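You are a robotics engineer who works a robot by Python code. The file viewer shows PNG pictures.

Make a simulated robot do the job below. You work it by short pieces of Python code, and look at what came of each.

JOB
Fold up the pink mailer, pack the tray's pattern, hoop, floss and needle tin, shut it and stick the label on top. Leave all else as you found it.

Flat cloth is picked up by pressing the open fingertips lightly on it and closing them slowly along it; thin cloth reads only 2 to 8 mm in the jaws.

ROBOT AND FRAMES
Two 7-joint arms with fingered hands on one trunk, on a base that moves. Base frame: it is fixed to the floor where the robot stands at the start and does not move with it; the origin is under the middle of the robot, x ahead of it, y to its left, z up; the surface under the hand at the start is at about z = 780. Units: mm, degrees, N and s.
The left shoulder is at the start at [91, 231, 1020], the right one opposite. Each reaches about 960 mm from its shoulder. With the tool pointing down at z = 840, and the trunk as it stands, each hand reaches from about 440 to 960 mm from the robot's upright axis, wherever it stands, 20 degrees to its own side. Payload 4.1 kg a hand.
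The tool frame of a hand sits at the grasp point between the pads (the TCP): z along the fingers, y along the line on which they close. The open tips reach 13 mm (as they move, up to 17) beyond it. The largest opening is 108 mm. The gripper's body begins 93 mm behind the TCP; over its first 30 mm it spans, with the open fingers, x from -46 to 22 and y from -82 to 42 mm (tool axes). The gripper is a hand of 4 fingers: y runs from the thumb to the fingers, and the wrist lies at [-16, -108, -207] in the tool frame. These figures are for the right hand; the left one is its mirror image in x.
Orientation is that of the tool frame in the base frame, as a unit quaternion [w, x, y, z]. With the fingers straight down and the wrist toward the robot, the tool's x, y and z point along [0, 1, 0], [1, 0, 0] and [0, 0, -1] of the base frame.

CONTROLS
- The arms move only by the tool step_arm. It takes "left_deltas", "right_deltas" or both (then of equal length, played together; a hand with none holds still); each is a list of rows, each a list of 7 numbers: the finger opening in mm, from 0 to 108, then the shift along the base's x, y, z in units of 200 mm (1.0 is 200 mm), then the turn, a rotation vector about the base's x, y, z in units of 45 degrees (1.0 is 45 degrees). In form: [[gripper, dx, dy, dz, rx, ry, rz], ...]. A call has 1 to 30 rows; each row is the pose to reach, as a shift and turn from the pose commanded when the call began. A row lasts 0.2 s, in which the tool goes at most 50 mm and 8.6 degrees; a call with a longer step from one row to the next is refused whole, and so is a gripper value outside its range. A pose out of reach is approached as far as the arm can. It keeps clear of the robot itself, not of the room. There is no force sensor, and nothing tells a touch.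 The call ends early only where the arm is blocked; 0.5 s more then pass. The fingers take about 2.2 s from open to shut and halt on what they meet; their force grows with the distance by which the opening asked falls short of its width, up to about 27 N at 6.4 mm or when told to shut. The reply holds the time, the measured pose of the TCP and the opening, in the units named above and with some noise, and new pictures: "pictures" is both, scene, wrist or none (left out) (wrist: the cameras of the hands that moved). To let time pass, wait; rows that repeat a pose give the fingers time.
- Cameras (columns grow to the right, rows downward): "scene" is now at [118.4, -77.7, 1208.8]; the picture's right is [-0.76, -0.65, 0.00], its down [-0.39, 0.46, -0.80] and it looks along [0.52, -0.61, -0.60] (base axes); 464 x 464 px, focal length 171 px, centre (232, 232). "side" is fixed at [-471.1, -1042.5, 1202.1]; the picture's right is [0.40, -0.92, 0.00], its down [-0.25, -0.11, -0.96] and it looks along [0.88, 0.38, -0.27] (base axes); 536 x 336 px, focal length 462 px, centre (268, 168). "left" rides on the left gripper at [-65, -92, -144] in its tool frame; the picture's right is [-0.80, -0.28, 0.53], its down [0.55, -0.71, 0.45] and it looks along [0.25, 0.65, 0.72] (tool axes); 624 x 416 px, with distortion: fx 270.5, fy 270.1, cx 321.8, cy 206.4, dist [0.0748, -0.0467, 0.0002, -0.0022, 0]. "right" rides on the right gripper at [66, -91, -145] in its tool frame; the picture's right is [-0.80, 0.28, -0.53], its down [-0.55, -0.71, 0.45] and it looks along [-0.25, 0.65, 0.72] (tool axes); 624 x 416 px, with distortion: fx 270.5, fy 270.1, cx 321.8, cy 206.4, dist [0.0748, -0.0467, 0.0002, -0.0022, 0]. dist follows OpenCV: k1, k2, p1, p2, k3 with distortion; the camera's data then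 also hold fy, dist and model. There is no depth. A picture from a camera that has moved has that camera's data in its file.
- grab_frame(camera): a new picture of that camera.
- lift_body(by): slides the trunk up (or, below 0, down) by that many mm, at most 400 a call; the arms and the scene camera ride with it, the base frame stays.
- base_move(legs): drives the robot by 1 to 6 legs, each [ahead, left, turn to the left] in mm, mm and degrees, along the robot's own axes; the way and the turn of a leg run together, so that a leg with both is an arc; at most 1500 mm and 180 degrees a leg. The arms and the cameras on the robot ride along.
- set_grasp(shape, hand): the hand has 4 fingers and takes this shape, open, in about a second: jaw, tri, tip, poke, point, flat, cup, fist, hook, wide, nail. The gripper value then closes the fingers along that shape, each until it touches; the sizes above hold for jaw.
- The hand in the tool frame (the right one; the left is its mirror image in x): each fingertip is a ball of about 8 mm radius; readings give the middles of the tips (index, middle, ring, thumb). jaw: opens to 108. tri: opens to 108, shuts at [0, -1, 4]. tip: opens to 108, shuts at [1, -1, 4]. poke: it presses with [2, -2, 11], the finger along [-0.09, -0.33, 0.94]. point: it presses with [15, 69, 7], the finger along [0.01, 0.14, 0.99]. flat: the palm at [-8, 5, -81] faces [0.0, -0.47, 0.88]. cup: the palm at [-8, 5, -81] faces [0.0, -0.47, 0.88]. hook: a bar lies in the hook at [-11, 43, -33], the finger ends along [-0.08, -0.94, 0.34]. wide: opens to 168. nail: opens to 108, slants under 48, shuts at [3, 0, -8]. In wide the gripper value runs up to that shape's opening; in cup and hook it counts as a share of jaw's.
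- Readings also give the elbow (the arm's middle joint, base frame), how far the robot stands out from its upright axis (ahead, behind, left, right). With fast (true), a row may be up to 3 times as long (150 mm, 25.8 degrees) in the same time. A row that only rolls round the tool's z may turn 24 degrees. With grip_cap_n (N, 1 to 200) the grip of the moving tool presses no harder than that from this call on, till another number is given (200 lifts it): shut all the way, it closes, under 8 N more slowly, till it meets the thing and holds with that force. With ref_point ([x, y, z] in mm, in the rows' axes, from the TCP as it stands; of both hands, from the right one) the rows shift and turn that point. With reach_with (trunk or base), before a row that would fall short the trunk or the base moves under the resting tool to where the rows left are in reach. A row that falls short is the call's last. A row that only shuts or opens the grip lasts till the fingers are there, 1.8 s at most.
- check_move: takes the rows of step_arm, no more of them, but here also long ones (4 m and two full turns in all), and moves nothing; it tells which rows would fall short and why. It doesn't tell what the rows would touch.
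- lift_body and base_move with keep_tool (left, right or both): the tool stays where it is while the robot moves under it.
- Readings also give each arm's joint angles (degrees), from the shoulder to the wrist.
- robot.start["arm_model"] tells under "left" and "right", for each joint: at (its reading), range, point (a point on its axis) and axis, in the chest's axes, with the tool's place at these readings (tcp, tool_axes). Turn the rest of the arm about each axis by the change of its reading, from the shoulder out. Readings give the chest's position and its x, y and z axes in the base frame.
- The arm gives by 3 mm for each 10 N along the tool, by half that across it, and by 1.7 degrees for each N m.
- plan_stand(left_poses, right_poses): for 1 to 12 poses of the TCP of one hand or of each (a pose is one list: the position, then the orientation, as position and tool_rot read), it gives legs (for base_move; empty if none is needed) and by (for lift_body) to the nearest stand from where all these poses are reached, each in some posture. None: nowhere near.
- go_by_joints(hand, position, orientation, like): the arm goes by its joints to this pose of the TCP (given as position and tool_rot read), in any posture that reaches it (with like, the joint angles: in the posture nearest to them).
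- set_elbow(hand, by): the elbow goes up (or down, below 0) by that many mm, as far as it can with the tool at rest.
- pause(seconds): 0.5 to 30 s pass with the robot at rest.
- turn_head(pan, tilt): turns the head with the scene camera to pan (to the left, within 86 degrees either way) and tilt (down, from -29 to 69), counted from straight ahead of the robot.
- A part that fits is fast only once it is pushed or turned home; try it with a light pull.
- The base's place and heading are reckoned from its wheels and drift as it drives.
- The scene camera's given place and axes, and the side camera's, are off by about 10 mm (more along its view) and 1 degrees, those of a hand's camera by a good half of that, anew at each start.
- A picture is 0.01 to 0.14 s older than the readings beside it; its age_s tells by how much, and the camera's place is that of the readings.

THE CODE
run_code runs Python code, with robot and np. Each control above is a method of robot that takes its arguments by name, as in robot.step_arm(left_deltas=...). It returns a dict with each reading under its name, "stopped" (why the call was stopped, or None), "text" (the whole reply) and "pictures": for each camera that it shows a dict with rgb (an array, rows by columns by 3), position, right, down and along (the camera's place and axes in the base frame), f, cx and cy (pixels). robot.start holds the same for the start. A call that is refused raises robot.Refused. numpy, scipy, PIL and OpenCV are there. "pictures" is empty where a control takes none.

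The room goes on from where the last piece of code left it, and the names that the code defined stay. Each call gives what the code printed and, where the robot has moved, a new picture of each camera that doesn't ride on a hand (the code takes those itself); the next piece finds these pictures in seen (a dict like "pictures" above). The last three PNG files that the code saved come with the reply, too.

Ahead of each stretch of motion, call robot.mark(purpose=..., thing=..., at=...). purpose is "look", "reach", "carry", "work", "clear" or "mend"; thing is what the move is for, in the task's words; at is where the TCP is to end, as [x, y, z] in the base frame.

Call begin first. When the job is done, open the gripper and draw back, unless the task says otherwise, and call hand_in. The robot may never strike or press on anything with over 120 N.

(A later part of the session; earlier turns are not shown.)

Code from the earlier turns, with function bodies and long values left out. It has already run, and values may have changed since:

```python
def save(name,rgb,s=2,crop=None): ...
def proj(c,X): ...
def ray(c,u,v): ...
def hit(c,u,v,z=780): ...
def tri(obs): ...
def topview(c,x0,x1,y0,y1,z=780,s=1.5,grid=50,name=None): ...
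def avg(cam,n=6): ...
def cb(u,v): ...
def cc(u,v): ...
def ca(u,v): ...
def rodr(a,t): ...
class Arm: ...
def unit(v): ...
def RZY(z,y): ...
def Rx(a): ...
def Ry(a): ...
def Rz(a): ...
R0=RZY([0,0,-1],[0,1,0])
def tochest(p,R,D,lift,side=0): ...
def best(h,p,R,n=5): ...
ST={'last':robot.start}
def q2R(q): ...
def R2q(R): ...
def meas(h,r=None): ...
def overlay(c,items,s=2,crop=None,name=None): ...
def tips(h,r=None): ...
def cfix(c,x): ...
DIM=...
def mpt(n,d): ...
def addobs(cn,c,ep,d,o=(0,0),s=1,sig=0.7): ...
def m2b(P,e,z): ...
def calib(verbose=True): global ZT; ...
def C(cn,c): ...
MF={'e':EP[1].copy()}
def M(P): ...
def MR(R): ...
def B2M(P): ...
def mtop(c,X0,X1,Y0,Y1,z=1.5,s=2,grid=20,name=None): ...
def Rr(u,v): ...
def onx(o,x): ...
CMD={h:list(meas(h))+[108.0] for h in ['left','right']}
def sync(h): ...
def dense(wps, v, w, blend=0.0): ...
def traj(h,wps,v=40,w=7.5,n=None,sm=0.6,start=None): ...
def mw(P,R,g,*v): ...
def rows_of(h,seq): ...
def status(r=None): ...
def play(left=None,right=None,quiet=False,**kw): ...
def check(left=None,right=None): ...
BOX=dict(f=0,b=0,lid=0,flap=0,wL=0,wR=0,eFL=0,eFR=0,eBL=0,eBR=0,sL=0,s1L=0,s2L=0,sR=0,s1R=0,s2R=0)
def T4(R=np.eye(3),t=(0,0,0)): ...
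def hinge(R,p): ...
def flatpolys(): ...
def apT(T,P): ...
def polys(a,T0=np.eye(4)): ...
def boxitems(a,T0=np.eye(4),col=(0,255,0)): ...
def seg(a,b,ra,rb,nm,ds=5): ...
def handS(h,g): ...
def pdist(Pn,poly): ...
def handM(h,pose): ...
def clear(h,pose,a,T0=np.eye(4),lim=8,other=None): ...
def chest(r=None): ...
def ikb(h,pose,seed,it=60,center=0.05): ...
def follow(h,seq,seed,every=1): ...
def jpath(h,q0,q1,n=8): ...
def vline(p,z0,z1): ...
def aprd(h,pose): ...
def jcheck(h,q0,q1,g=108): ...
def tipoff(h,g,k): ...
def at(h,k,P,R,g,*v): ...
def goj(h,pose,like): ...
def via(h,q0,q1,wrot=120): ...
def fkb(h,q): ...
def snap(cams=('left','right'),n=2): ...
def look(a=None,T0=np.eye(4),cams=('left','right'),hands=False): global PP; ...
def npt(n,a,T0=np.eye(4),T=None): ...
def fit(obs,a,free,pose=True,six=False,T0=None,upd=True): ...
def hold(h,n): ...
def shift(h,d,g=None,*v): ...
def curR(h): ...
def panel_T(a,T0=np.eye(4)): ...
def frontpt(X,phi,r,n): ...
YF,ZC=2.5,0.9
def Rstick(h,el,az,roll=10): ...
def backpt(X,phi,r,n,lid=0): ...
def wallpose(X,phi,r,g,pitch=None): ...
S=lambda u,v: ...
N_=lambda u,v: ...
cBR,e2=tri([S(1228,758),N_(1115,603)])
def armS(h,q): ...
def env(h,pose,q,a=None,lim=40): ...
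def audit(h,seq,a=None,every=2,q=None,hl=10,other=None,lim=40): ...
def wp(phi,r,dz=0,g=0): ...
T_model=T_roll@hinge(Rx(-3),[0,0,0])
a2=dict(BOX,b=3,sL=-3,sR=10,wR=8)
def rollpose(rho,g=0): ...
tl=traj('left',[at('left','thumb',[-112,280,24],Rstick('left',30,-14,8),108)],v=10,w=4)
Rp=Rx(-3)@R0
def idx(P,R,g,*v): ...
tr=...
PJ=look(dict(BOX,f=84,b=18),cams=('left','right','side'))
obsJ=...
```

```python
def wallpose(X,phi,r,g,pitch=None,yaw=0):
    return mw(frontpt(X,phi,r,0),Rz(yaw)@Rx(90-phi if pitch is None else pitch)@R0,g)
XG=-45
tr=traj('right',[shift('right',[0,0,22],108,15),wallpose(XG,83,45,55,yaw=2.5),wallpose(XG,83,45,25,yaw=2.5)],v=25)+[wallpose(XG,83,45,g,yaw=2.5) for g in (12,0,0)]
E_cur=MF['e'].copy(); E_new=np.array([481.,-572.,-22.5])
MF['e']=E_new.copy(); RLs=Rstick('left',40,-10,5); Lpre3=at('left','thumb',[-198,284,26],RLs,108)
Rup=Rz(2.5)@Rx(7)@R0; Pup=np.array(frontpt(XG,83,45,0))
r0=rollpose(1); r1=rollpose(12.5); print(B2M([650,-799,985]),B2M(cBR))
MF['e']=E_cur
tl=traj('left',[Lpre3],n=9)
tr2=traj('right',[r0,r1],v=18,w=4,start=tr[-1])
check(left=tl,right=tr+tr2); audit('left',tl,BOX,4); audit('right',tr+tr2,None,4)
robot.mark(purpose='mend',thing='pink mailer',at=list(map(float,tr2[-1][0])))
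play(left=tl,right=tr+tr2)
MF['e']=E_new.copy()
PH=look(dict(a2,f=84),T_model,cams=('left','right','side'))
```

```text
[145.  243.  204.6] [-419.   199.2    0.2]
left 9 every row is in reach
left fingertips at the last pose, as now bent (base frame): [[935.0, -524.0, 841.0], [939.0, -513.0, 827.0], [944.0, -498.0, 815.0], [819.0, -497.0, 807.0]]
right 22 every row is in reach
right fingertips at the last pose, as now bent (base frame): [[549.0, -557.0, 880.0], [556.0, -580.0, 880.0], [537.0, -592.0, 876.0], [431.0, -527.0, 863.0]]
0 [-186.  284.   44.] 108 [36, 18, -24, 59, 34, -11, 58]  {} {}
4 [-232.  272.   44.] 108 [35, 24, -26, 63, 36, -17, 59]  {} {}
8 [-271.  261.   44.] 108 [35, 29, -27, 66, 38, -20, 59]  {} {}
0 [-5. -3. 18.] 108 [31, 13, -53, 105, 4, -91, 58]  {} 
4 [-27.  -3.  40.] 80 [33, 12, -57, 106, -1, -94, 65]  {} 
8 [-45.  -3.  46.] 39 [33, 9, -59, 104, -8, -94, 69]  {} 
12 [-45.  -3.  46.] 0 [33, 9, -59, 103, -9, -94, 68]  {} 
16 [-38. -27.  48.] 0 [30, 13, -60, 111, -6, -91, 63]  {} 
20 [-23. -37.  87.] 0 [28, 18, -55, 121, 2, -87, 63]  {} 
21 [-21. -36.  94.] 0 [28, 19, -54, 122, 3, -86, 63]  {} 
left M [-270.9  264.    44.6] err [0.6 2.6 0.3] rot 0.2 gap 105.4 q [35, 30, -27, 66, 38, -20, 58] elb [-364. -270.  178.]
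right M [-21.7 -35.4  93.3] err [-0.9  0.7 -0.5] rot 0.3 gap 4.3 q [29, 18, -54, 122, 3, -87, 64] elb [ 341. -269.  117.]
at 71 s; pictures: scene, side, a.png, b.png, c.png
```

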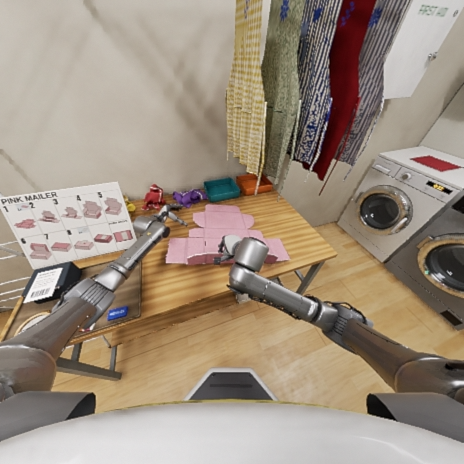

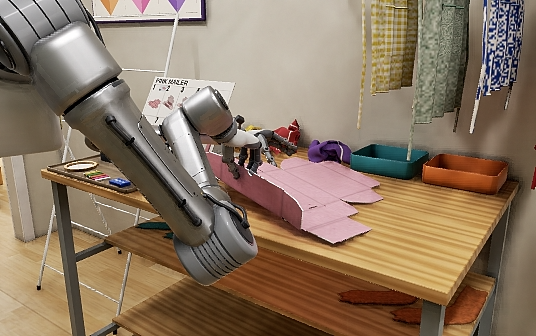

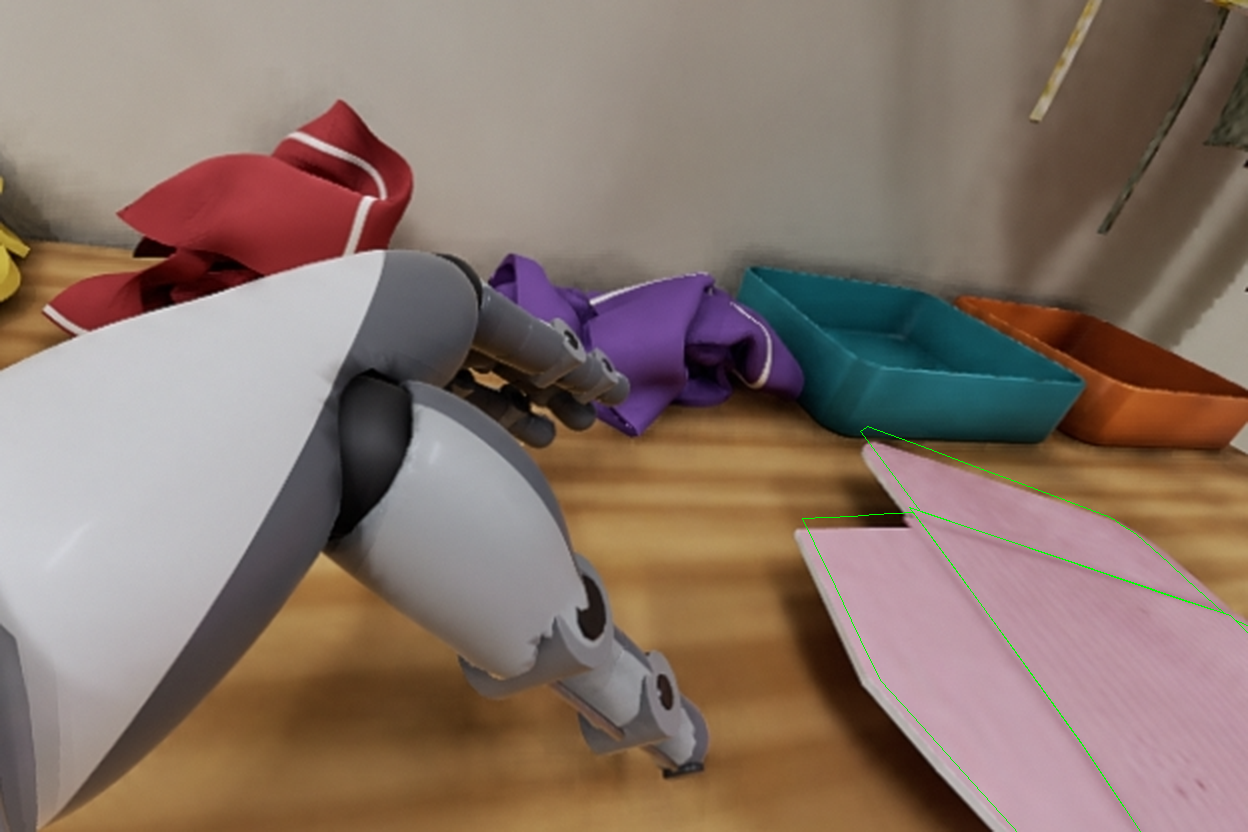

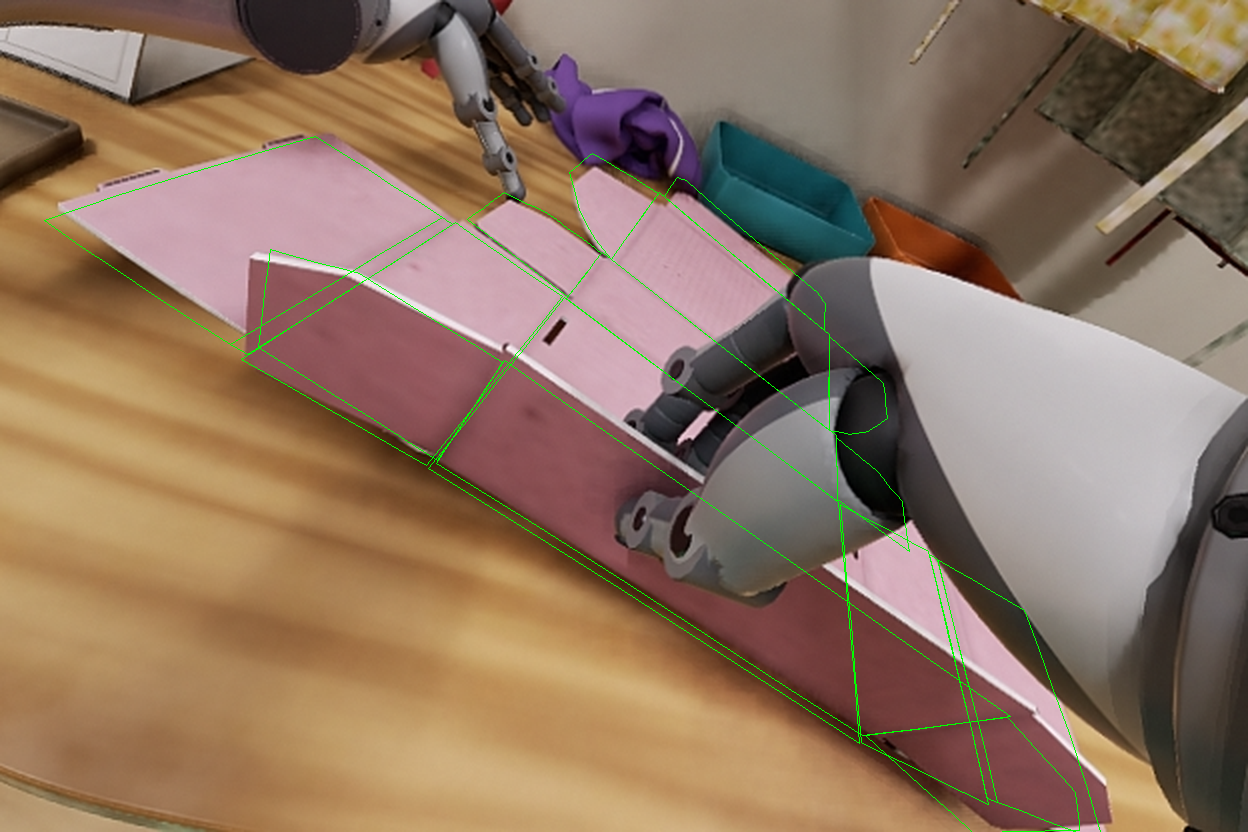

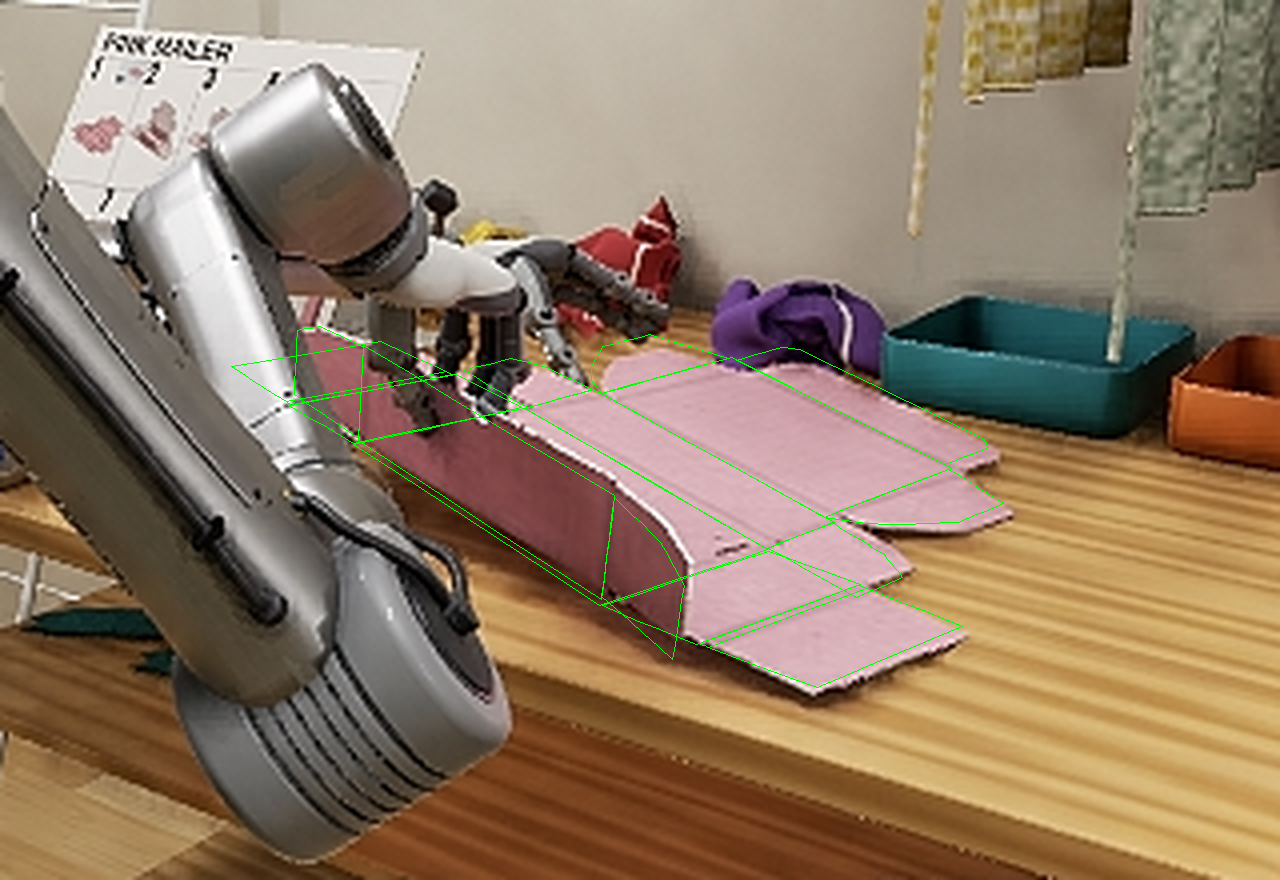

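```python
tl1=traj('left',[at('left','thumb',[-178,290,14],RLs,108),at('left','thumb',[-143,292,13.5],RLs,108)],v=18)
tl2=traj('left',[at('left','thumb',[-134,290,24],Rstick('left',32,-14,6),108),at('left','thumb',[-115,284,46],Rstick('left',21,-22,8),108),at('left','thumb',[-92,278,70],Rstick('left',13,-27,8),108)],v=12,w=4,start=tl1[-1])
tr=hold('right',len(tl1))+traj('right',[rollpose(0.2)],v=12,w=4)
print(len(tl1),len(tl2),len(tr)); check(left=tl1+tl2,right=tr)
Tt=hinge(Rx(15.5),[0,0,0]); q=audit('left',tl1+tl2,None,2); print(clear('left',tl2[-1],BOX,Tt,lim=20))
A_,N_a=armS('left',q); d=np.min([pdist(B2M(A_[:,:3]),pv)-A_[:,3] for pv in polys(BOX,Tt).values()],0); print(d.min(),N_a[d.argmin()])
```

```text
5 10 11
left 15 every row is in reach
left fingertips at the last pose, as now bent (base frame): [[888.0, -571.0, 887.0], [890.0, -566.0, 870.0], [893.0, -558.0, 852.0], [773.0, -593.0, 850.0]]
right 11 every row is in reach
right fingertips at the last pose, as now bent (base frame): [[508.0, -520.0, 825.0], [500.0, -542.0, 825.0], [493.0, -558.0, 828.0], [492.0, -526.0, 825.0]]
0 [-205.  343.   41.] 108 [35, 29, -27, 64, 38, -20, 58]  {} 
2 [-178.  348.   32.] 108 [37, 25, -27, 61, 35, -19, 58]  {} 
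4 [-156.  349.   32.] 108 [38, 22, -26, 59, 32, -19, 59]  {} 
6 [-154.  347.   38.] 108 [36, 20, -22, 60, 30, -17, 61]  {} 
8 [-150.  343.   49.] 108 [33, 16, -16, 62, 24, -14, 63]  {} 
10 [-145.  337.   61.] 108 [31, 10, -8, 64, 17, -12, 65]  {} 
12 [-136.  330.   77.] 108 [29, 3, -1, 66, 12, -9, 65]  {} 
14 [-127.  325.   88.] 108 [29, -2, 4, 67, 8, -8, 66]  {} 
{'lid/thumb': -7.1, 'wL/thumb': -10.0, 'eBL/palm': 7.2, 'eBL/wrist': 13.2, 'sL/wrist': 18.3, 's1L/wrist': 16.0, 's2L/palm': 18.9, 's2L/wrist': 7.9}
8.477950051699757 fore
at 71 s; pictures: scene, side
```

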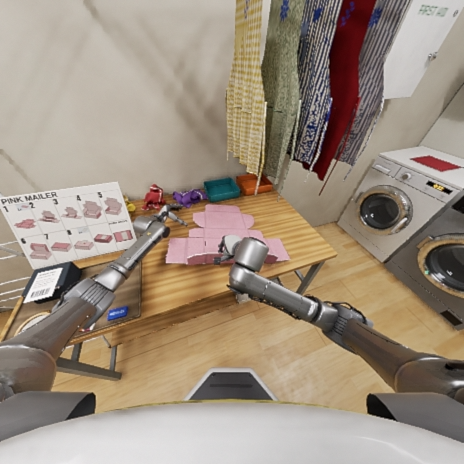

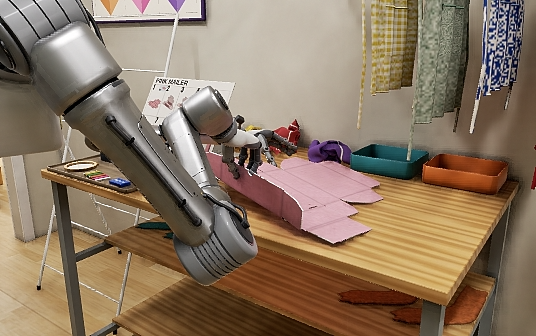

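```python
tl2=traj('left',[at('left','thumb',[-134,290,24],Rstick('left',32,-14,6),108),at('left','thumb',[-115,286,47],Rstick('left',20,-19,6),108),at('left','thumb',[-95,282,73],Rstick('left',11,-22,5),108)],v=12,w=4,start=tl1[-1])
tr=hold('right',len(tl1))+traj('right',[rollpose(0.2)],v=12,w=4)
check(left=tl1+tl2)
robot.mark(purpose='mend',thing='lid of the pink mailer',at=list(map(float,tl2[-1][0])))
play(left=tl1+tl2,right=tr); print(B2M(tips('left')),ST['last']['right_fingertips'])
PI=look(dict(BOX,f=90),hinge(Rx(17),[0,0,0]),cams=('left','right','side'))
```

```text
left 14 every row is in reach
left fingertips at the last pose, as now bent (base frame): [[896.0, -577.0, 883.0], [898.0, -574.0, 866.0], [900.0, -566.0, 848.0], [778.0, -592.0, 853.0]]
left M [-126.9  333.2   85.2] err [ 0.7  1.2 -2.4] rot 0.2 gap 105.4 q [29, 4, -3, 67, 21, -8, 65] elb [-284. -214.  114.]
right M [-46.9  -4.1  46.2] err [-2.1 -1.1 -0.2] rot 0.5 gap 5.2 q [31, 15, -63, 113, -5, -90, 63] elb [ 248. -296.  118.]
[[-153.9  386.3  100.8]
 [-156.5  387.1   83.1]
 [-165.4  385.2   65.1]
 [ -94.2  283.2   70.8]] [[8.4, 10.2, 1.8], [-8.8, 8.5, 2.9], [-28.0, 5.2, -1.4], [2.1, -2.3, 0.6]]
at 74 s; pictures: scene, side, a.png, b.png, c.png
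```

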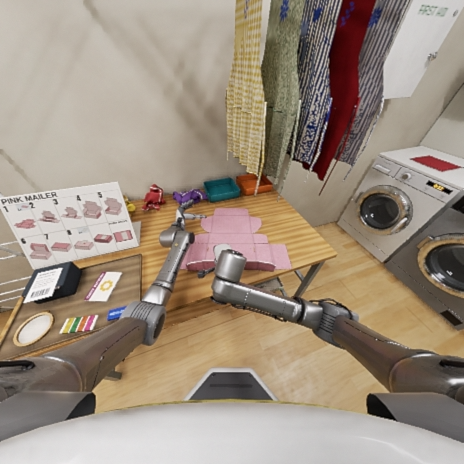

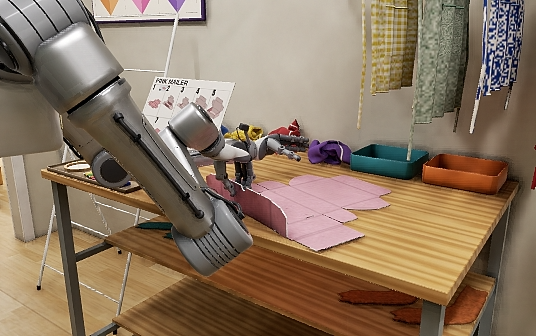

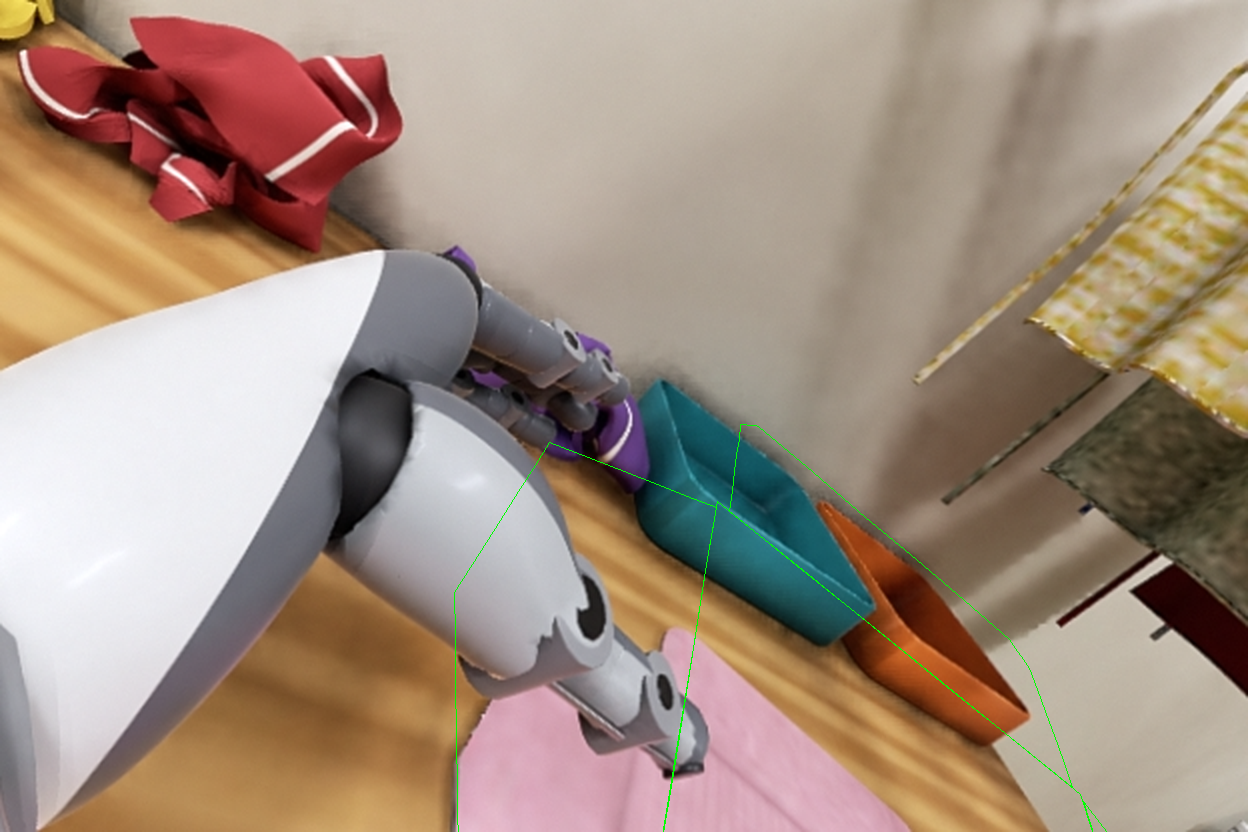

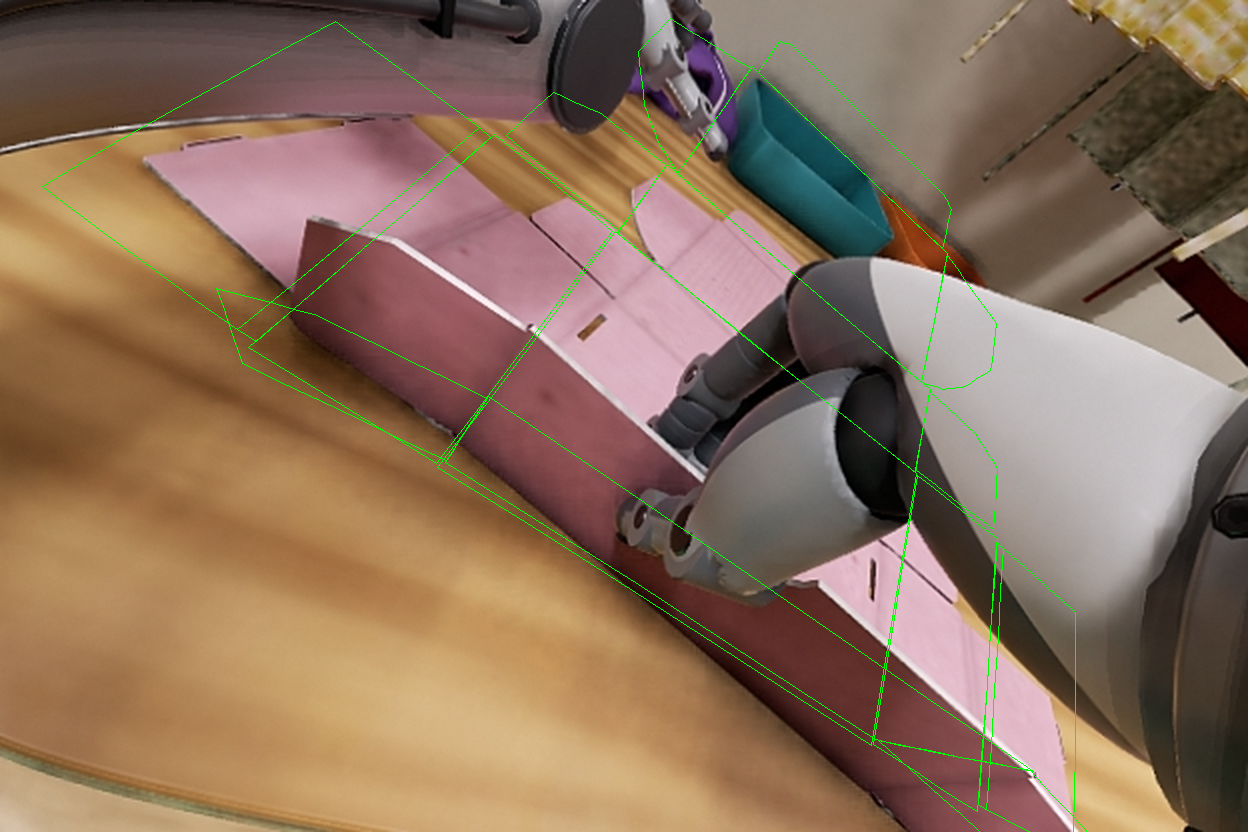

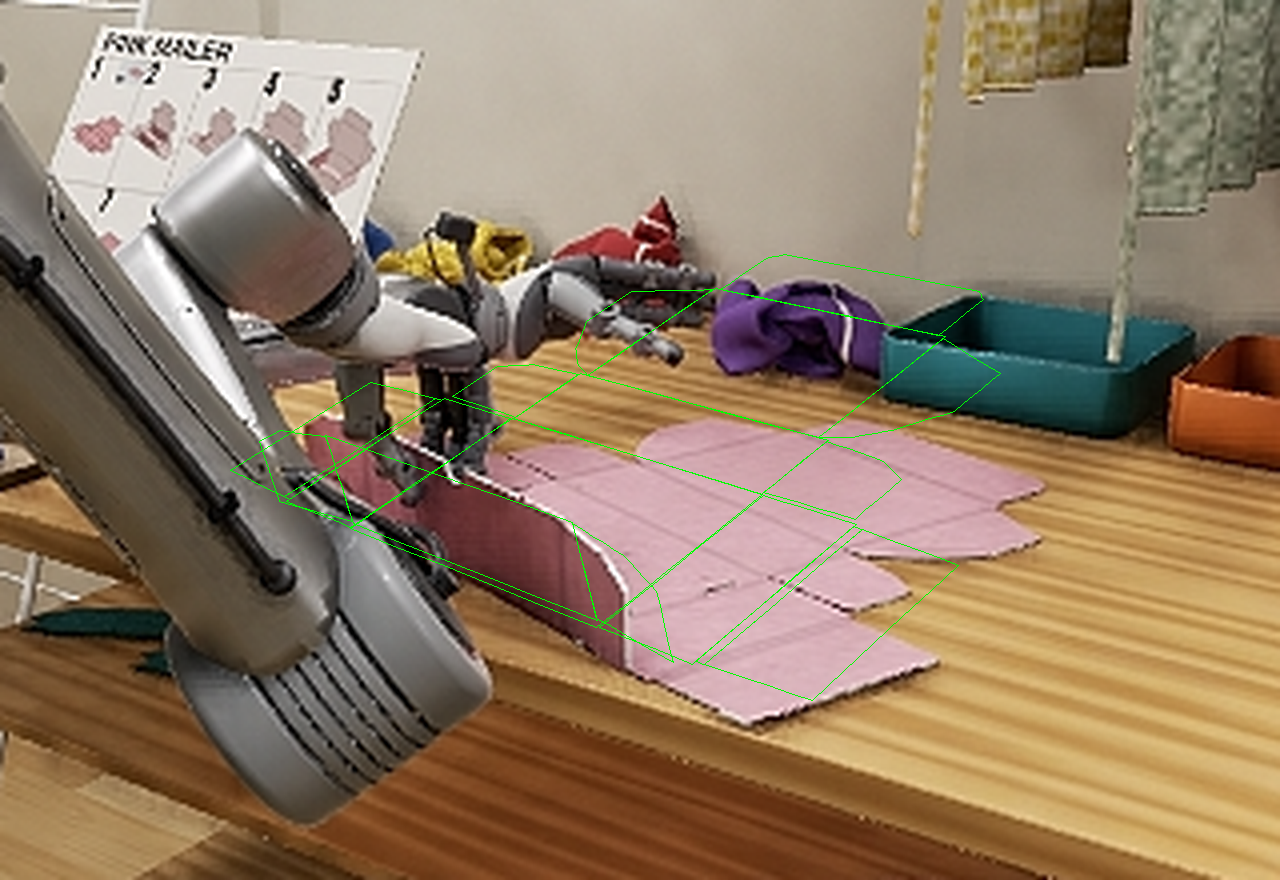

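```python
obsI=[('right',PI['right'],{'LeF4=':(532,328),'LeF2=':(308,218),'LeF3=':(392,240),'ReF4=':(1031,774),'Ls3':(582,338),'Ls4':(603,316),'LB':(613,298),'LeB1':(531,217),'LeB2':(569,199),'LiF':(143,158),'Lw2':(654,177),'Lw0':(656,262),'Rs3':(872,600),'Rs4':(873,560),'ReB1':(955,602)},(0,0),2),
      ('side',PI['side'],{'RiF':(752,723),'RiB':(942,661),'Rw2':(1042,540),'ReB2':(908,596),'ReF1=':(628,668)},(130,70),4)]
fit(obsI,BOX,['f','eFR','eFL']); status(); print(curR('right')*10)
Pg=B2M(CMD['right'][0]); Rg=curR('right'); E_cur=MF['e'].copy()
MF['e']=np.array([478.,-568.,-22.5]); rr=mw(Pg+[0,0,0.5],Rg,0)
RQ=Rz(-100)@Rx(-1.2)@R0
Lq0=mw([-122,186,48],RQ,108); Lq1=mw([-122,186,8],RQ,108)
tl=traj('left',[mw([-150,265,110],Rz(-45)@Ry(-40)@R0,108),mw([-130,200,85],Rz(-90)@Ry(-8)@R0,108),Lq0],v=35)
tr=traj('right',[rr],v=10,w=2.5)
check(left=tl+[Lq1],right=tr); audit('left',tl+[Lq1],BOX,3,other=rr,hl=20)
def arcpose(th,Pg,Rg,open_=0.08,pf=0.42):
    hy=DIM['D']-YF; H_=np.array([0,hy-(hy-YF)*np.cos(np.radians(th)),ZC+(hy-YF)*np.sin(np.radians(th))])
    return mw(H_+Rx(-th*(1-open_))@(Pg-[0,YF,ZC]),Rx(-th*pf)@Rg,0)
for th in (30,62):
    T0=hinge(Rx(-th),[0,DIM['D']-YF,ZC]); w=arcpose(th,Pg,Rg)
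    print(th,B2M(w[0]),{str(k):v for k,v in clear('left',Lq1,dict(BOX,b=th),T0,lim=30,other=w).items() if not k.startswith(('table','b/','lid','wL','eBL'))})
audit('right',[arcpose(t,Pg,Rg) for t in range(0,63,6)],None,5)
MF['e']=E_cur
```

```text
pose [ 478.6 -566.9  -31.2] shift in M [-3.8 -4.2] dth -8.7 {'f': np.float64(87.6), 'eFR': np.float64(-6.9), 'eFL': np.float64(-8.2)} 
 rms 1.02 [(('right', 'Lw0'), [3.2, 3.5])]
left M [-172.9  314.8   85.2] err [ 0.5  1.3 -2.4] rot 0.2 gap 105.4 q [29, 4, -3, 67, 21, -8, 65] elb [-245. -250.  114.]
right M [-42.7  -6.4  46.2] err [-1.9 -1.4 -0.2] rot 0.5 gap 5.2 q [31, 15, -63, 113, -5, -90, 63] elb [ 293. -251.  118.]
[[-9.8 -1.9 -0.3]
 [-1.9  9.7  1.2]
 [ 0.   1.2 -9.9]]
left 23 every row is in reach
left fingertips at the last pose, as now bent (base frame): [[656.0, -573.0, 783.0], [672.0, -583.0, 783.0], [687.0, -594.0, 787.0], [735.0, -479.0, 788.0]]
right 5 every row is in reach
right fingertips at the last pose, as now bent (base frame): [[500.0, -524.0, 825.0], [495.0, -539.0, 825.0], [488.0, -557.0, 828.0], [486.0, -526.0, 826.0]]
0 [-126.  333.   89.] 108 [30, 9, -8, 67, 25, -9, 66]  {'box/fore': 36} {}
3 [-132.  315.   94.] 108 [39, 37, -47, 71, 55, -1, 68]  {} {}
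6 [-139.  296.  100.] 108 [67, 47, -105, 63, 55, 28, 95]  {} {}
9 [-145.  278.  106.] 108 [74, 41, -121, 43, 32, 49, 117]  {} {}
12 [-147.  257.  107.] 108 [72, 31, -123, 19, 15, 71, 120]  {} {}
15 [-140.  231.   97.] 108 [75, 36, -111, 32, -5, 66, 107]  {} {}
18 [-132.  205.   86.] 108 [76, 40, -104, 44, -22, 61, 97]  {} {}
21 [-122.  186.   48.] 108 [73, 41, -98, 51, -34, 55, 87]  {} {}
22 [-122.  186.    8.] 108 [69, 37, -97, 45, -34, 55, 84]  {} {'floor/index': 6.3, 'b/index': -7.2, 'b/middle': -6.9, 'b/ring': -2.9, 'lid/ring': 8.8, 'eBL/thumb': -2.6, 'table/index': -5.6, 'table/middle': -5.3, 'table/ring': -1.3, 'table/thumb': -1.2}
30 [-40.8  36.5 118. ] {'floor/index': 6.8, 'floor/middle': 25.2}
62 [-40.8 114.3 161.4] {'floor/index': 8.0, 'floor/middle': 26.3, 'eFL/cam': 23.4}
0 [-41.  -5.  46.] 0 [32, 19, -63, 116, 0, -84, 58]  {} 
5 [-41.  37. 118.] 0 [48, 20, -56, 113, 28, -94, 60]  {} 
10 [-41. 109. 160.] 0 [67, 22, -58, 93, 56, -87, 58]  {}
at 74 s; pictures: scene, side
```

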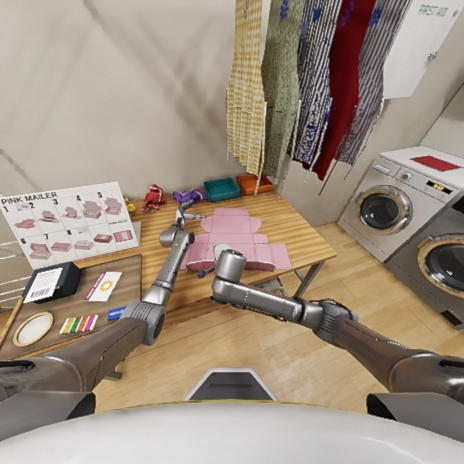

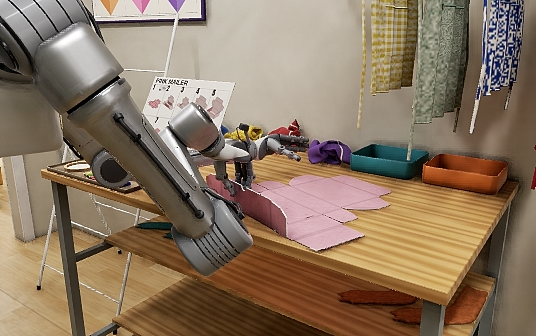

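```python
MF['e']=np.array([478.,-568.,-22.5])
qB,e,Ps=ikb('left',Lq0,[60,25,-60,55,100,-50,-45]); print(qB,e,Ps[3],Ps[5]); print(ikb('left',Lq1,qB)[:2])
q0=np.array(ST['last']['left_joint angles'])
for t in np.linspace(0,1,9):
    q=q0*(1-t)+qB*t; w=fkb('left',q); print(round(t,2),B2M(w[0]).round(),env('left',w,q,BOX),clear('left',w,BOX,lim=20,other=tuple(CMD['right'])))
MF['e']=E_cur
```

```text
[ 57.8  37.5 -52.8  71.3  96.3 -69.2 -58. ] 5.48281631868213e-13 [-407.2  -66.   301.7] [-221.5  220.   257.2]
(array([ 54.9,  33.8, -50.6,  66.5,  93.1, -69.1, -61.9]), np.float64(3.0194385390176665e-13))
0.0 [-125.  334.   88.] {'box/fore': 19} {}
0.12 [-88. 336.  91.] {} {}
0.25 [-58. 327.  88.] {} {}
0.38 [-38. 311.  80.] {} {}
0.5 [-32. 289.  69.] {} {}
0.62 [-39. 264.  59.] {} {}
0.75 [-58. 238.  50.] {} {}
0.88 [-86. 212.  46.] {} {}
1.0 [-122.  186.   48.] {} {}
at 74 s; pictures: none, as the robot has not moved
```

```python
robot.mark(purpose='mend',thing='pink mailer',at=list(map(float,rr[0])))
play(right=tr)
MF['e']=np.array([478.,-568.,-22.5])
robot.mark(purpose='reach',thing='back wall of the pink mailer',at=list(map(float,Lq0[0])))
goj('left',Lq0,qB); status()
PK=look(BOX,cams=('left','right','side'))
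```

```text
left M [-173.5  312.8   85.6] err [-0.  -0.7 -2. ] rot 0.2 gap 105.4 q [29, 5, -3, 67, 21, -8, 65] elb [-243. -248.  113.]
right M [-38.5  -9.2  47.6] err [-0.2  1.9  0.7] rot 0.3 gap 5.2 q [31, 19, -63, 116, 0, -85, 58] elb [ 321. -246.  126.]
left M [-121.8  186.6   48.5] err [0.2 0.6 0.5] rot 0.2 gap 105.4 q [58, 38, -54, 73, 96, -68, -57] elb [-413.  -66.  308.]
right M [-40.8  -2.9  47.6] err [-0.   2.1  0.7] rot 0.4 gap 5.2 q [31, 19, -63, 116, 0, -85, 58] elb [ 279. -292.  126.]
at 78 s; pictures: scene, side, a.png, b.png, c.png
```

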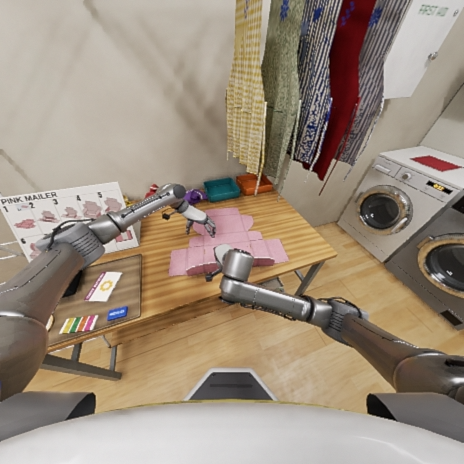

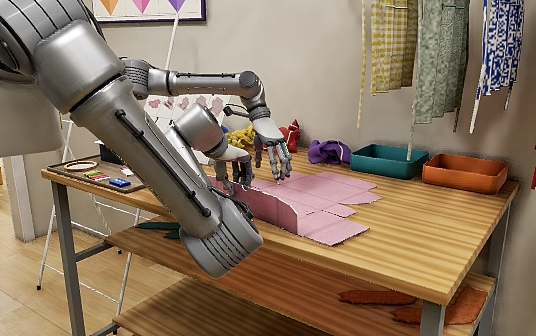

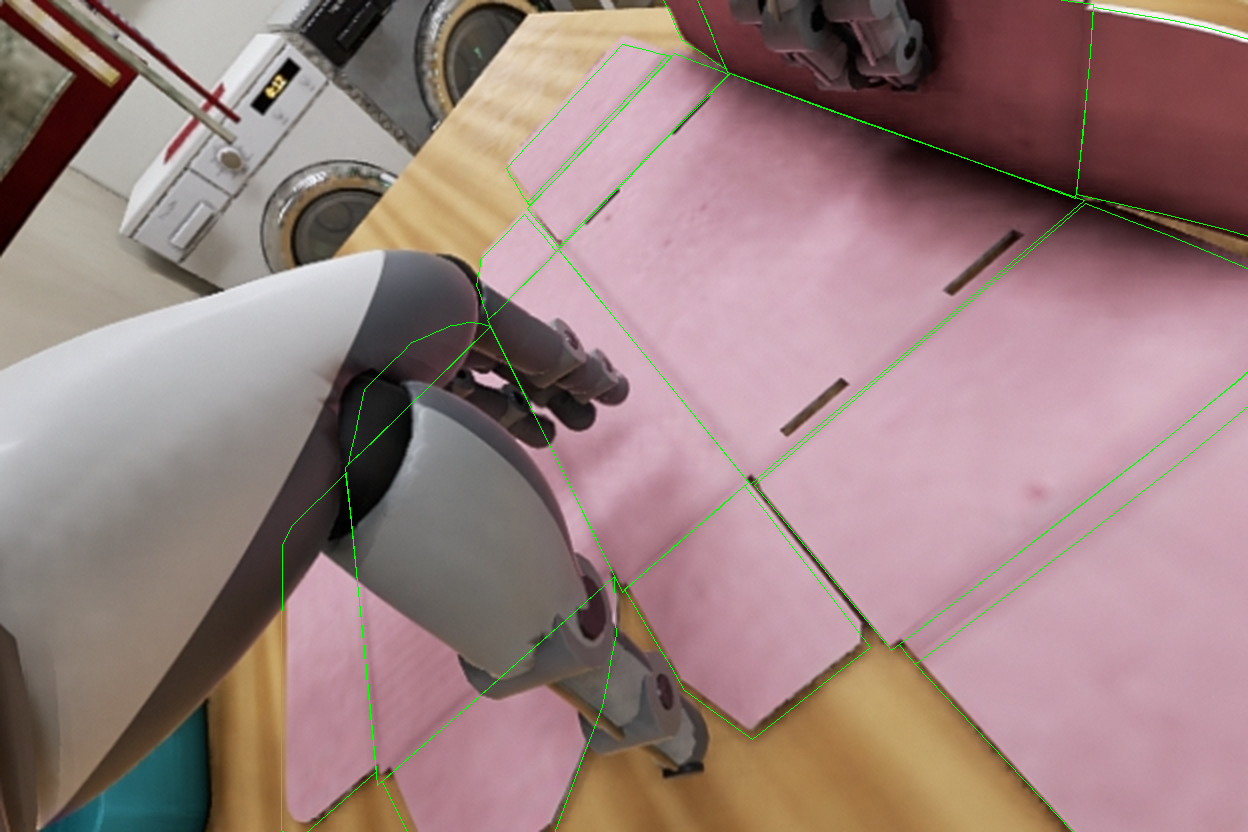

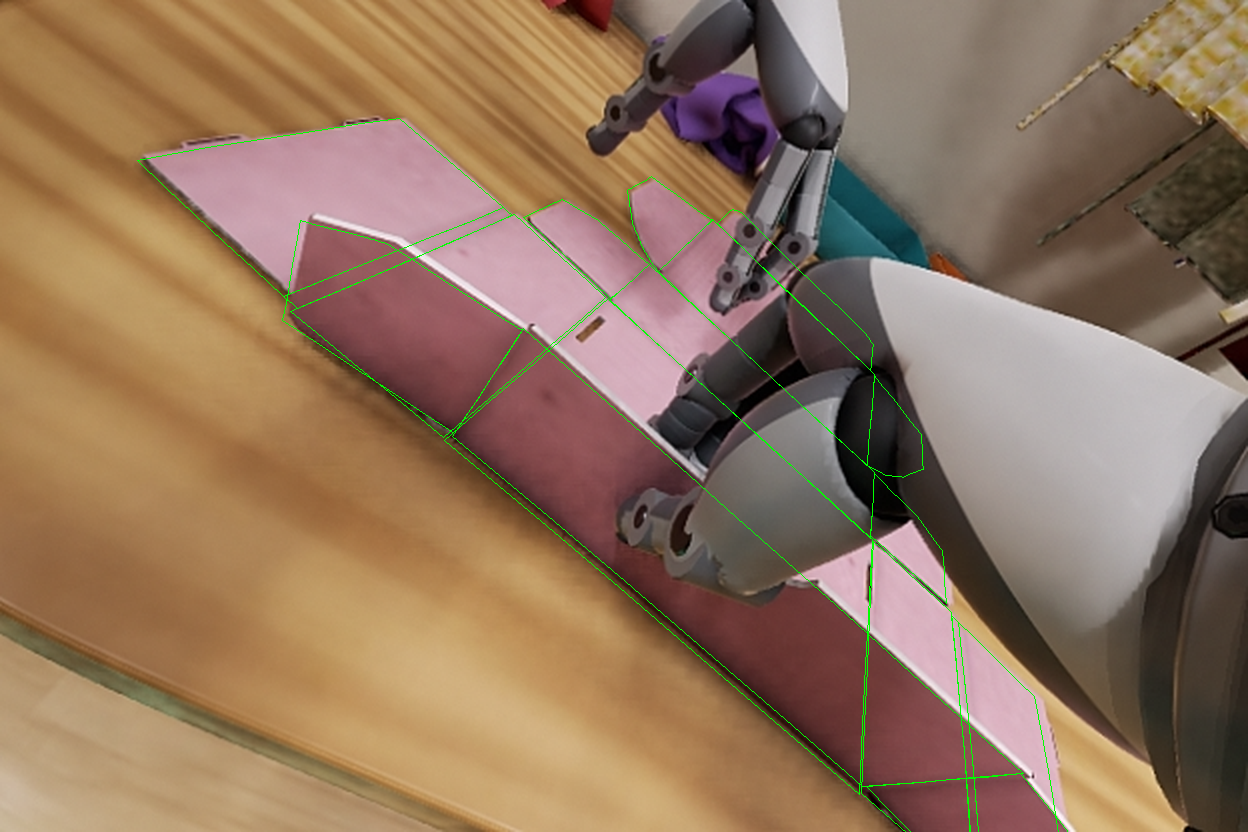

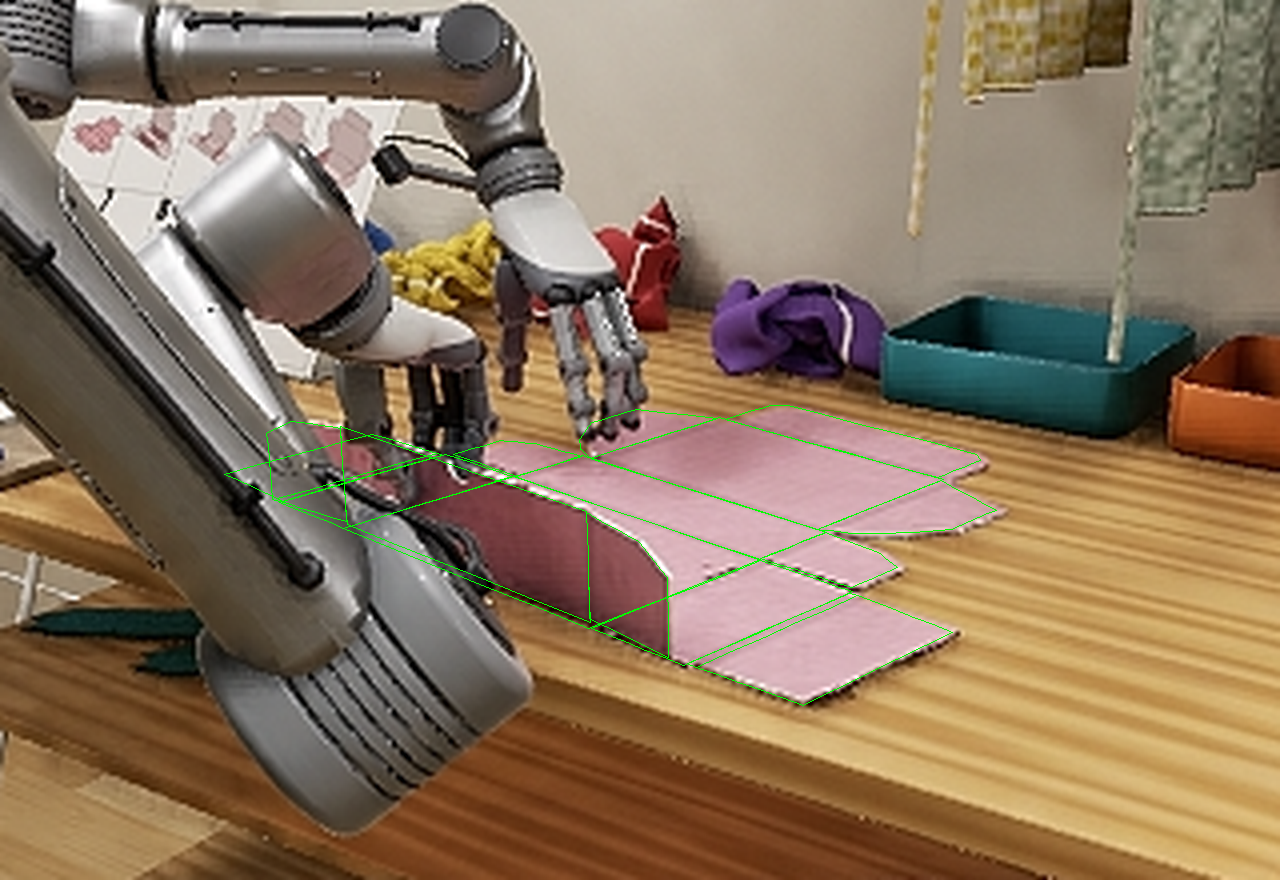

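```python
Pg=B2M(CMD['right'][0])+[0,1.5,0]; Rg=curR('right')
Lq1=mw([-128,188,8],RQ,108)
for th in (62,70,76,82):
    T0=hinge(Rx(-th),[0,DIM['D']-YF,ZC]); w=arcpose(th,Pg,Rg,0.1,0.45); a=dict(BOX,b=th,f=86-0.1*th)
    q,e,Ps=ikb('left',Lq1,ST['last']['left_joint angles']); A_,N_a=armS('left',q); d=np.min([pdist(B2M(A_[:,:3]),pv)-A_[:,3] for pv in polys(a,T0).values()],0)
    qr,e,Ps=ikb('right',w,[67,22,-58,93,56,-87,58])
    print(th,B2M(w[0]),{str(k):v for k,v in clear('left',Lq1,a,T0,lim=30,other=w).items() if not k.startswith(('table','b/','lid','wL','eBL'))},d.min().round(),qr.round(),round(e),env('right',w,qr,None,80))
tl=traj('left',[mw([-127,188,22],RQ,108),Lq1+(8,)],v=15)
tr=hold('right',len(tl))+traj('right',[arcpose(t,Pg,Rg,0.1,0.45) for t in range(8,73,8)],v=22,w=5)
check(left=tl,right=tr)
```

```text
62 [-40.8 114.9 161.1] {'floor/index': 10.0, 'floor/middle': 28.3} 55.0 [ 81.  28. -77.  91.  72. -72.  63.] 0 {}
70 [-40.8 137.2 164.9] {'floor/index': 10.3, 'floor/middle': 28.6, 'eFL/cam': 27.8, 's2L/cam': 22.4} 43.0 [ 82.  25. -76.  81.  78. -73.  56.] 0 {}
76 [-40.8 154.1 165.7] {'floor/index': 10.6, 'floor/middle': 28.9, 'eFL/cam': 22.5, 'eFL/palm': 17.7, 'eFL/wrist': 18.9, 's1L/cam': 25.9, 's2L/cam': 8.4} 36.0 [ 83.  21. -75.  72.  82. -75.  50.] 0 {}
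82 [-40.8 171.1 164.7] {'floor/index': 10.8, 'floor/middle': 29.1, 'floor/palm': 21.9, 'f/palm': 29.9, 'eFL/cam': 13.4, 'eFL/palm': 1.9, 'eFL/wrist': 3.1, 'sL/cam': 24.4, 'sL/index': 27.6, 'sL/palm': 22.8, 's1L/cam': 19.4, 's2L/cam': -3.0} 29.0 [ 84.  17. -73.  61.  85. -77.  43.] 0 {}
left 5 every row is in reach
left fingertips at the last pose, as now bent (base frame): [[660.0, -568.0, 783.0], [675.0, -578.0, 783.0], [691.0, -589.0, 787.0], [739.0, -474.0, 788.0]]
right 16 every row is in reach
right fingertips at the last pose, as now bent (base frame): [[635.0, -579.0, 940.0], [629.0, -595.0, 939.0], [624.0, -613.0, 940.0], [623.0, -582.0, 946.0]]
at 78 s; pictures: scene, side
```

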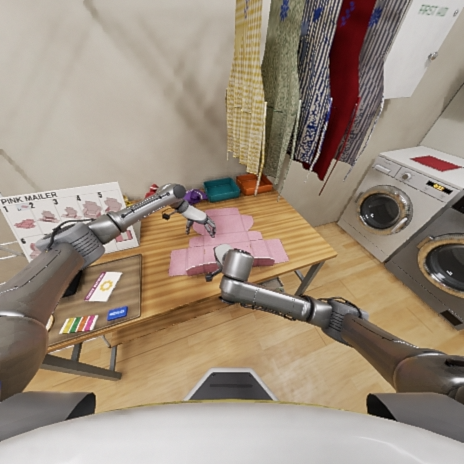

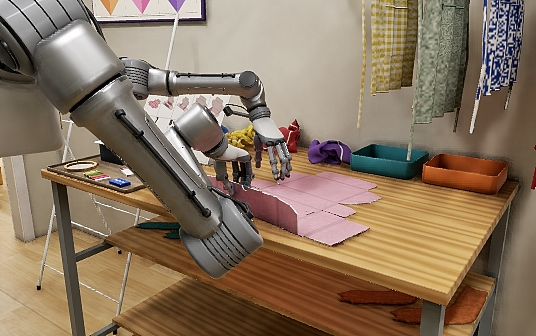

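```python
robot.mark(purpose='work',thing='back wall of the pink mailer',at=list(map(float,tr[-1][0])))
play(left=tl,right=tr); print(ST['last']['time_s'])
T0=hinge(Rx(-72),[0,DIM['D']-YF,ZC])
PL=look(dict(BOX,b=72,f=79),T0,cams=('left','right','side'))
```

```text
left M [-127.1  187.7   13.8] err [ 0.9 -0.3  5.8] rot 1.5 gap 104.9 q [56, 36, -52, 68, 97, -67, -63] elb [-400.  -72.  286.]
right M [-41.6 142.3 169.5] err [-0.9 -0.5  4.2] rot 0.9 gap 6.7 q [67, 12, -45, 75, 55, -96, 44] elb [ 203. -125.  306.]
81.8
at 82 s; pictures: scene, side, a.png, b.png, c.png
```

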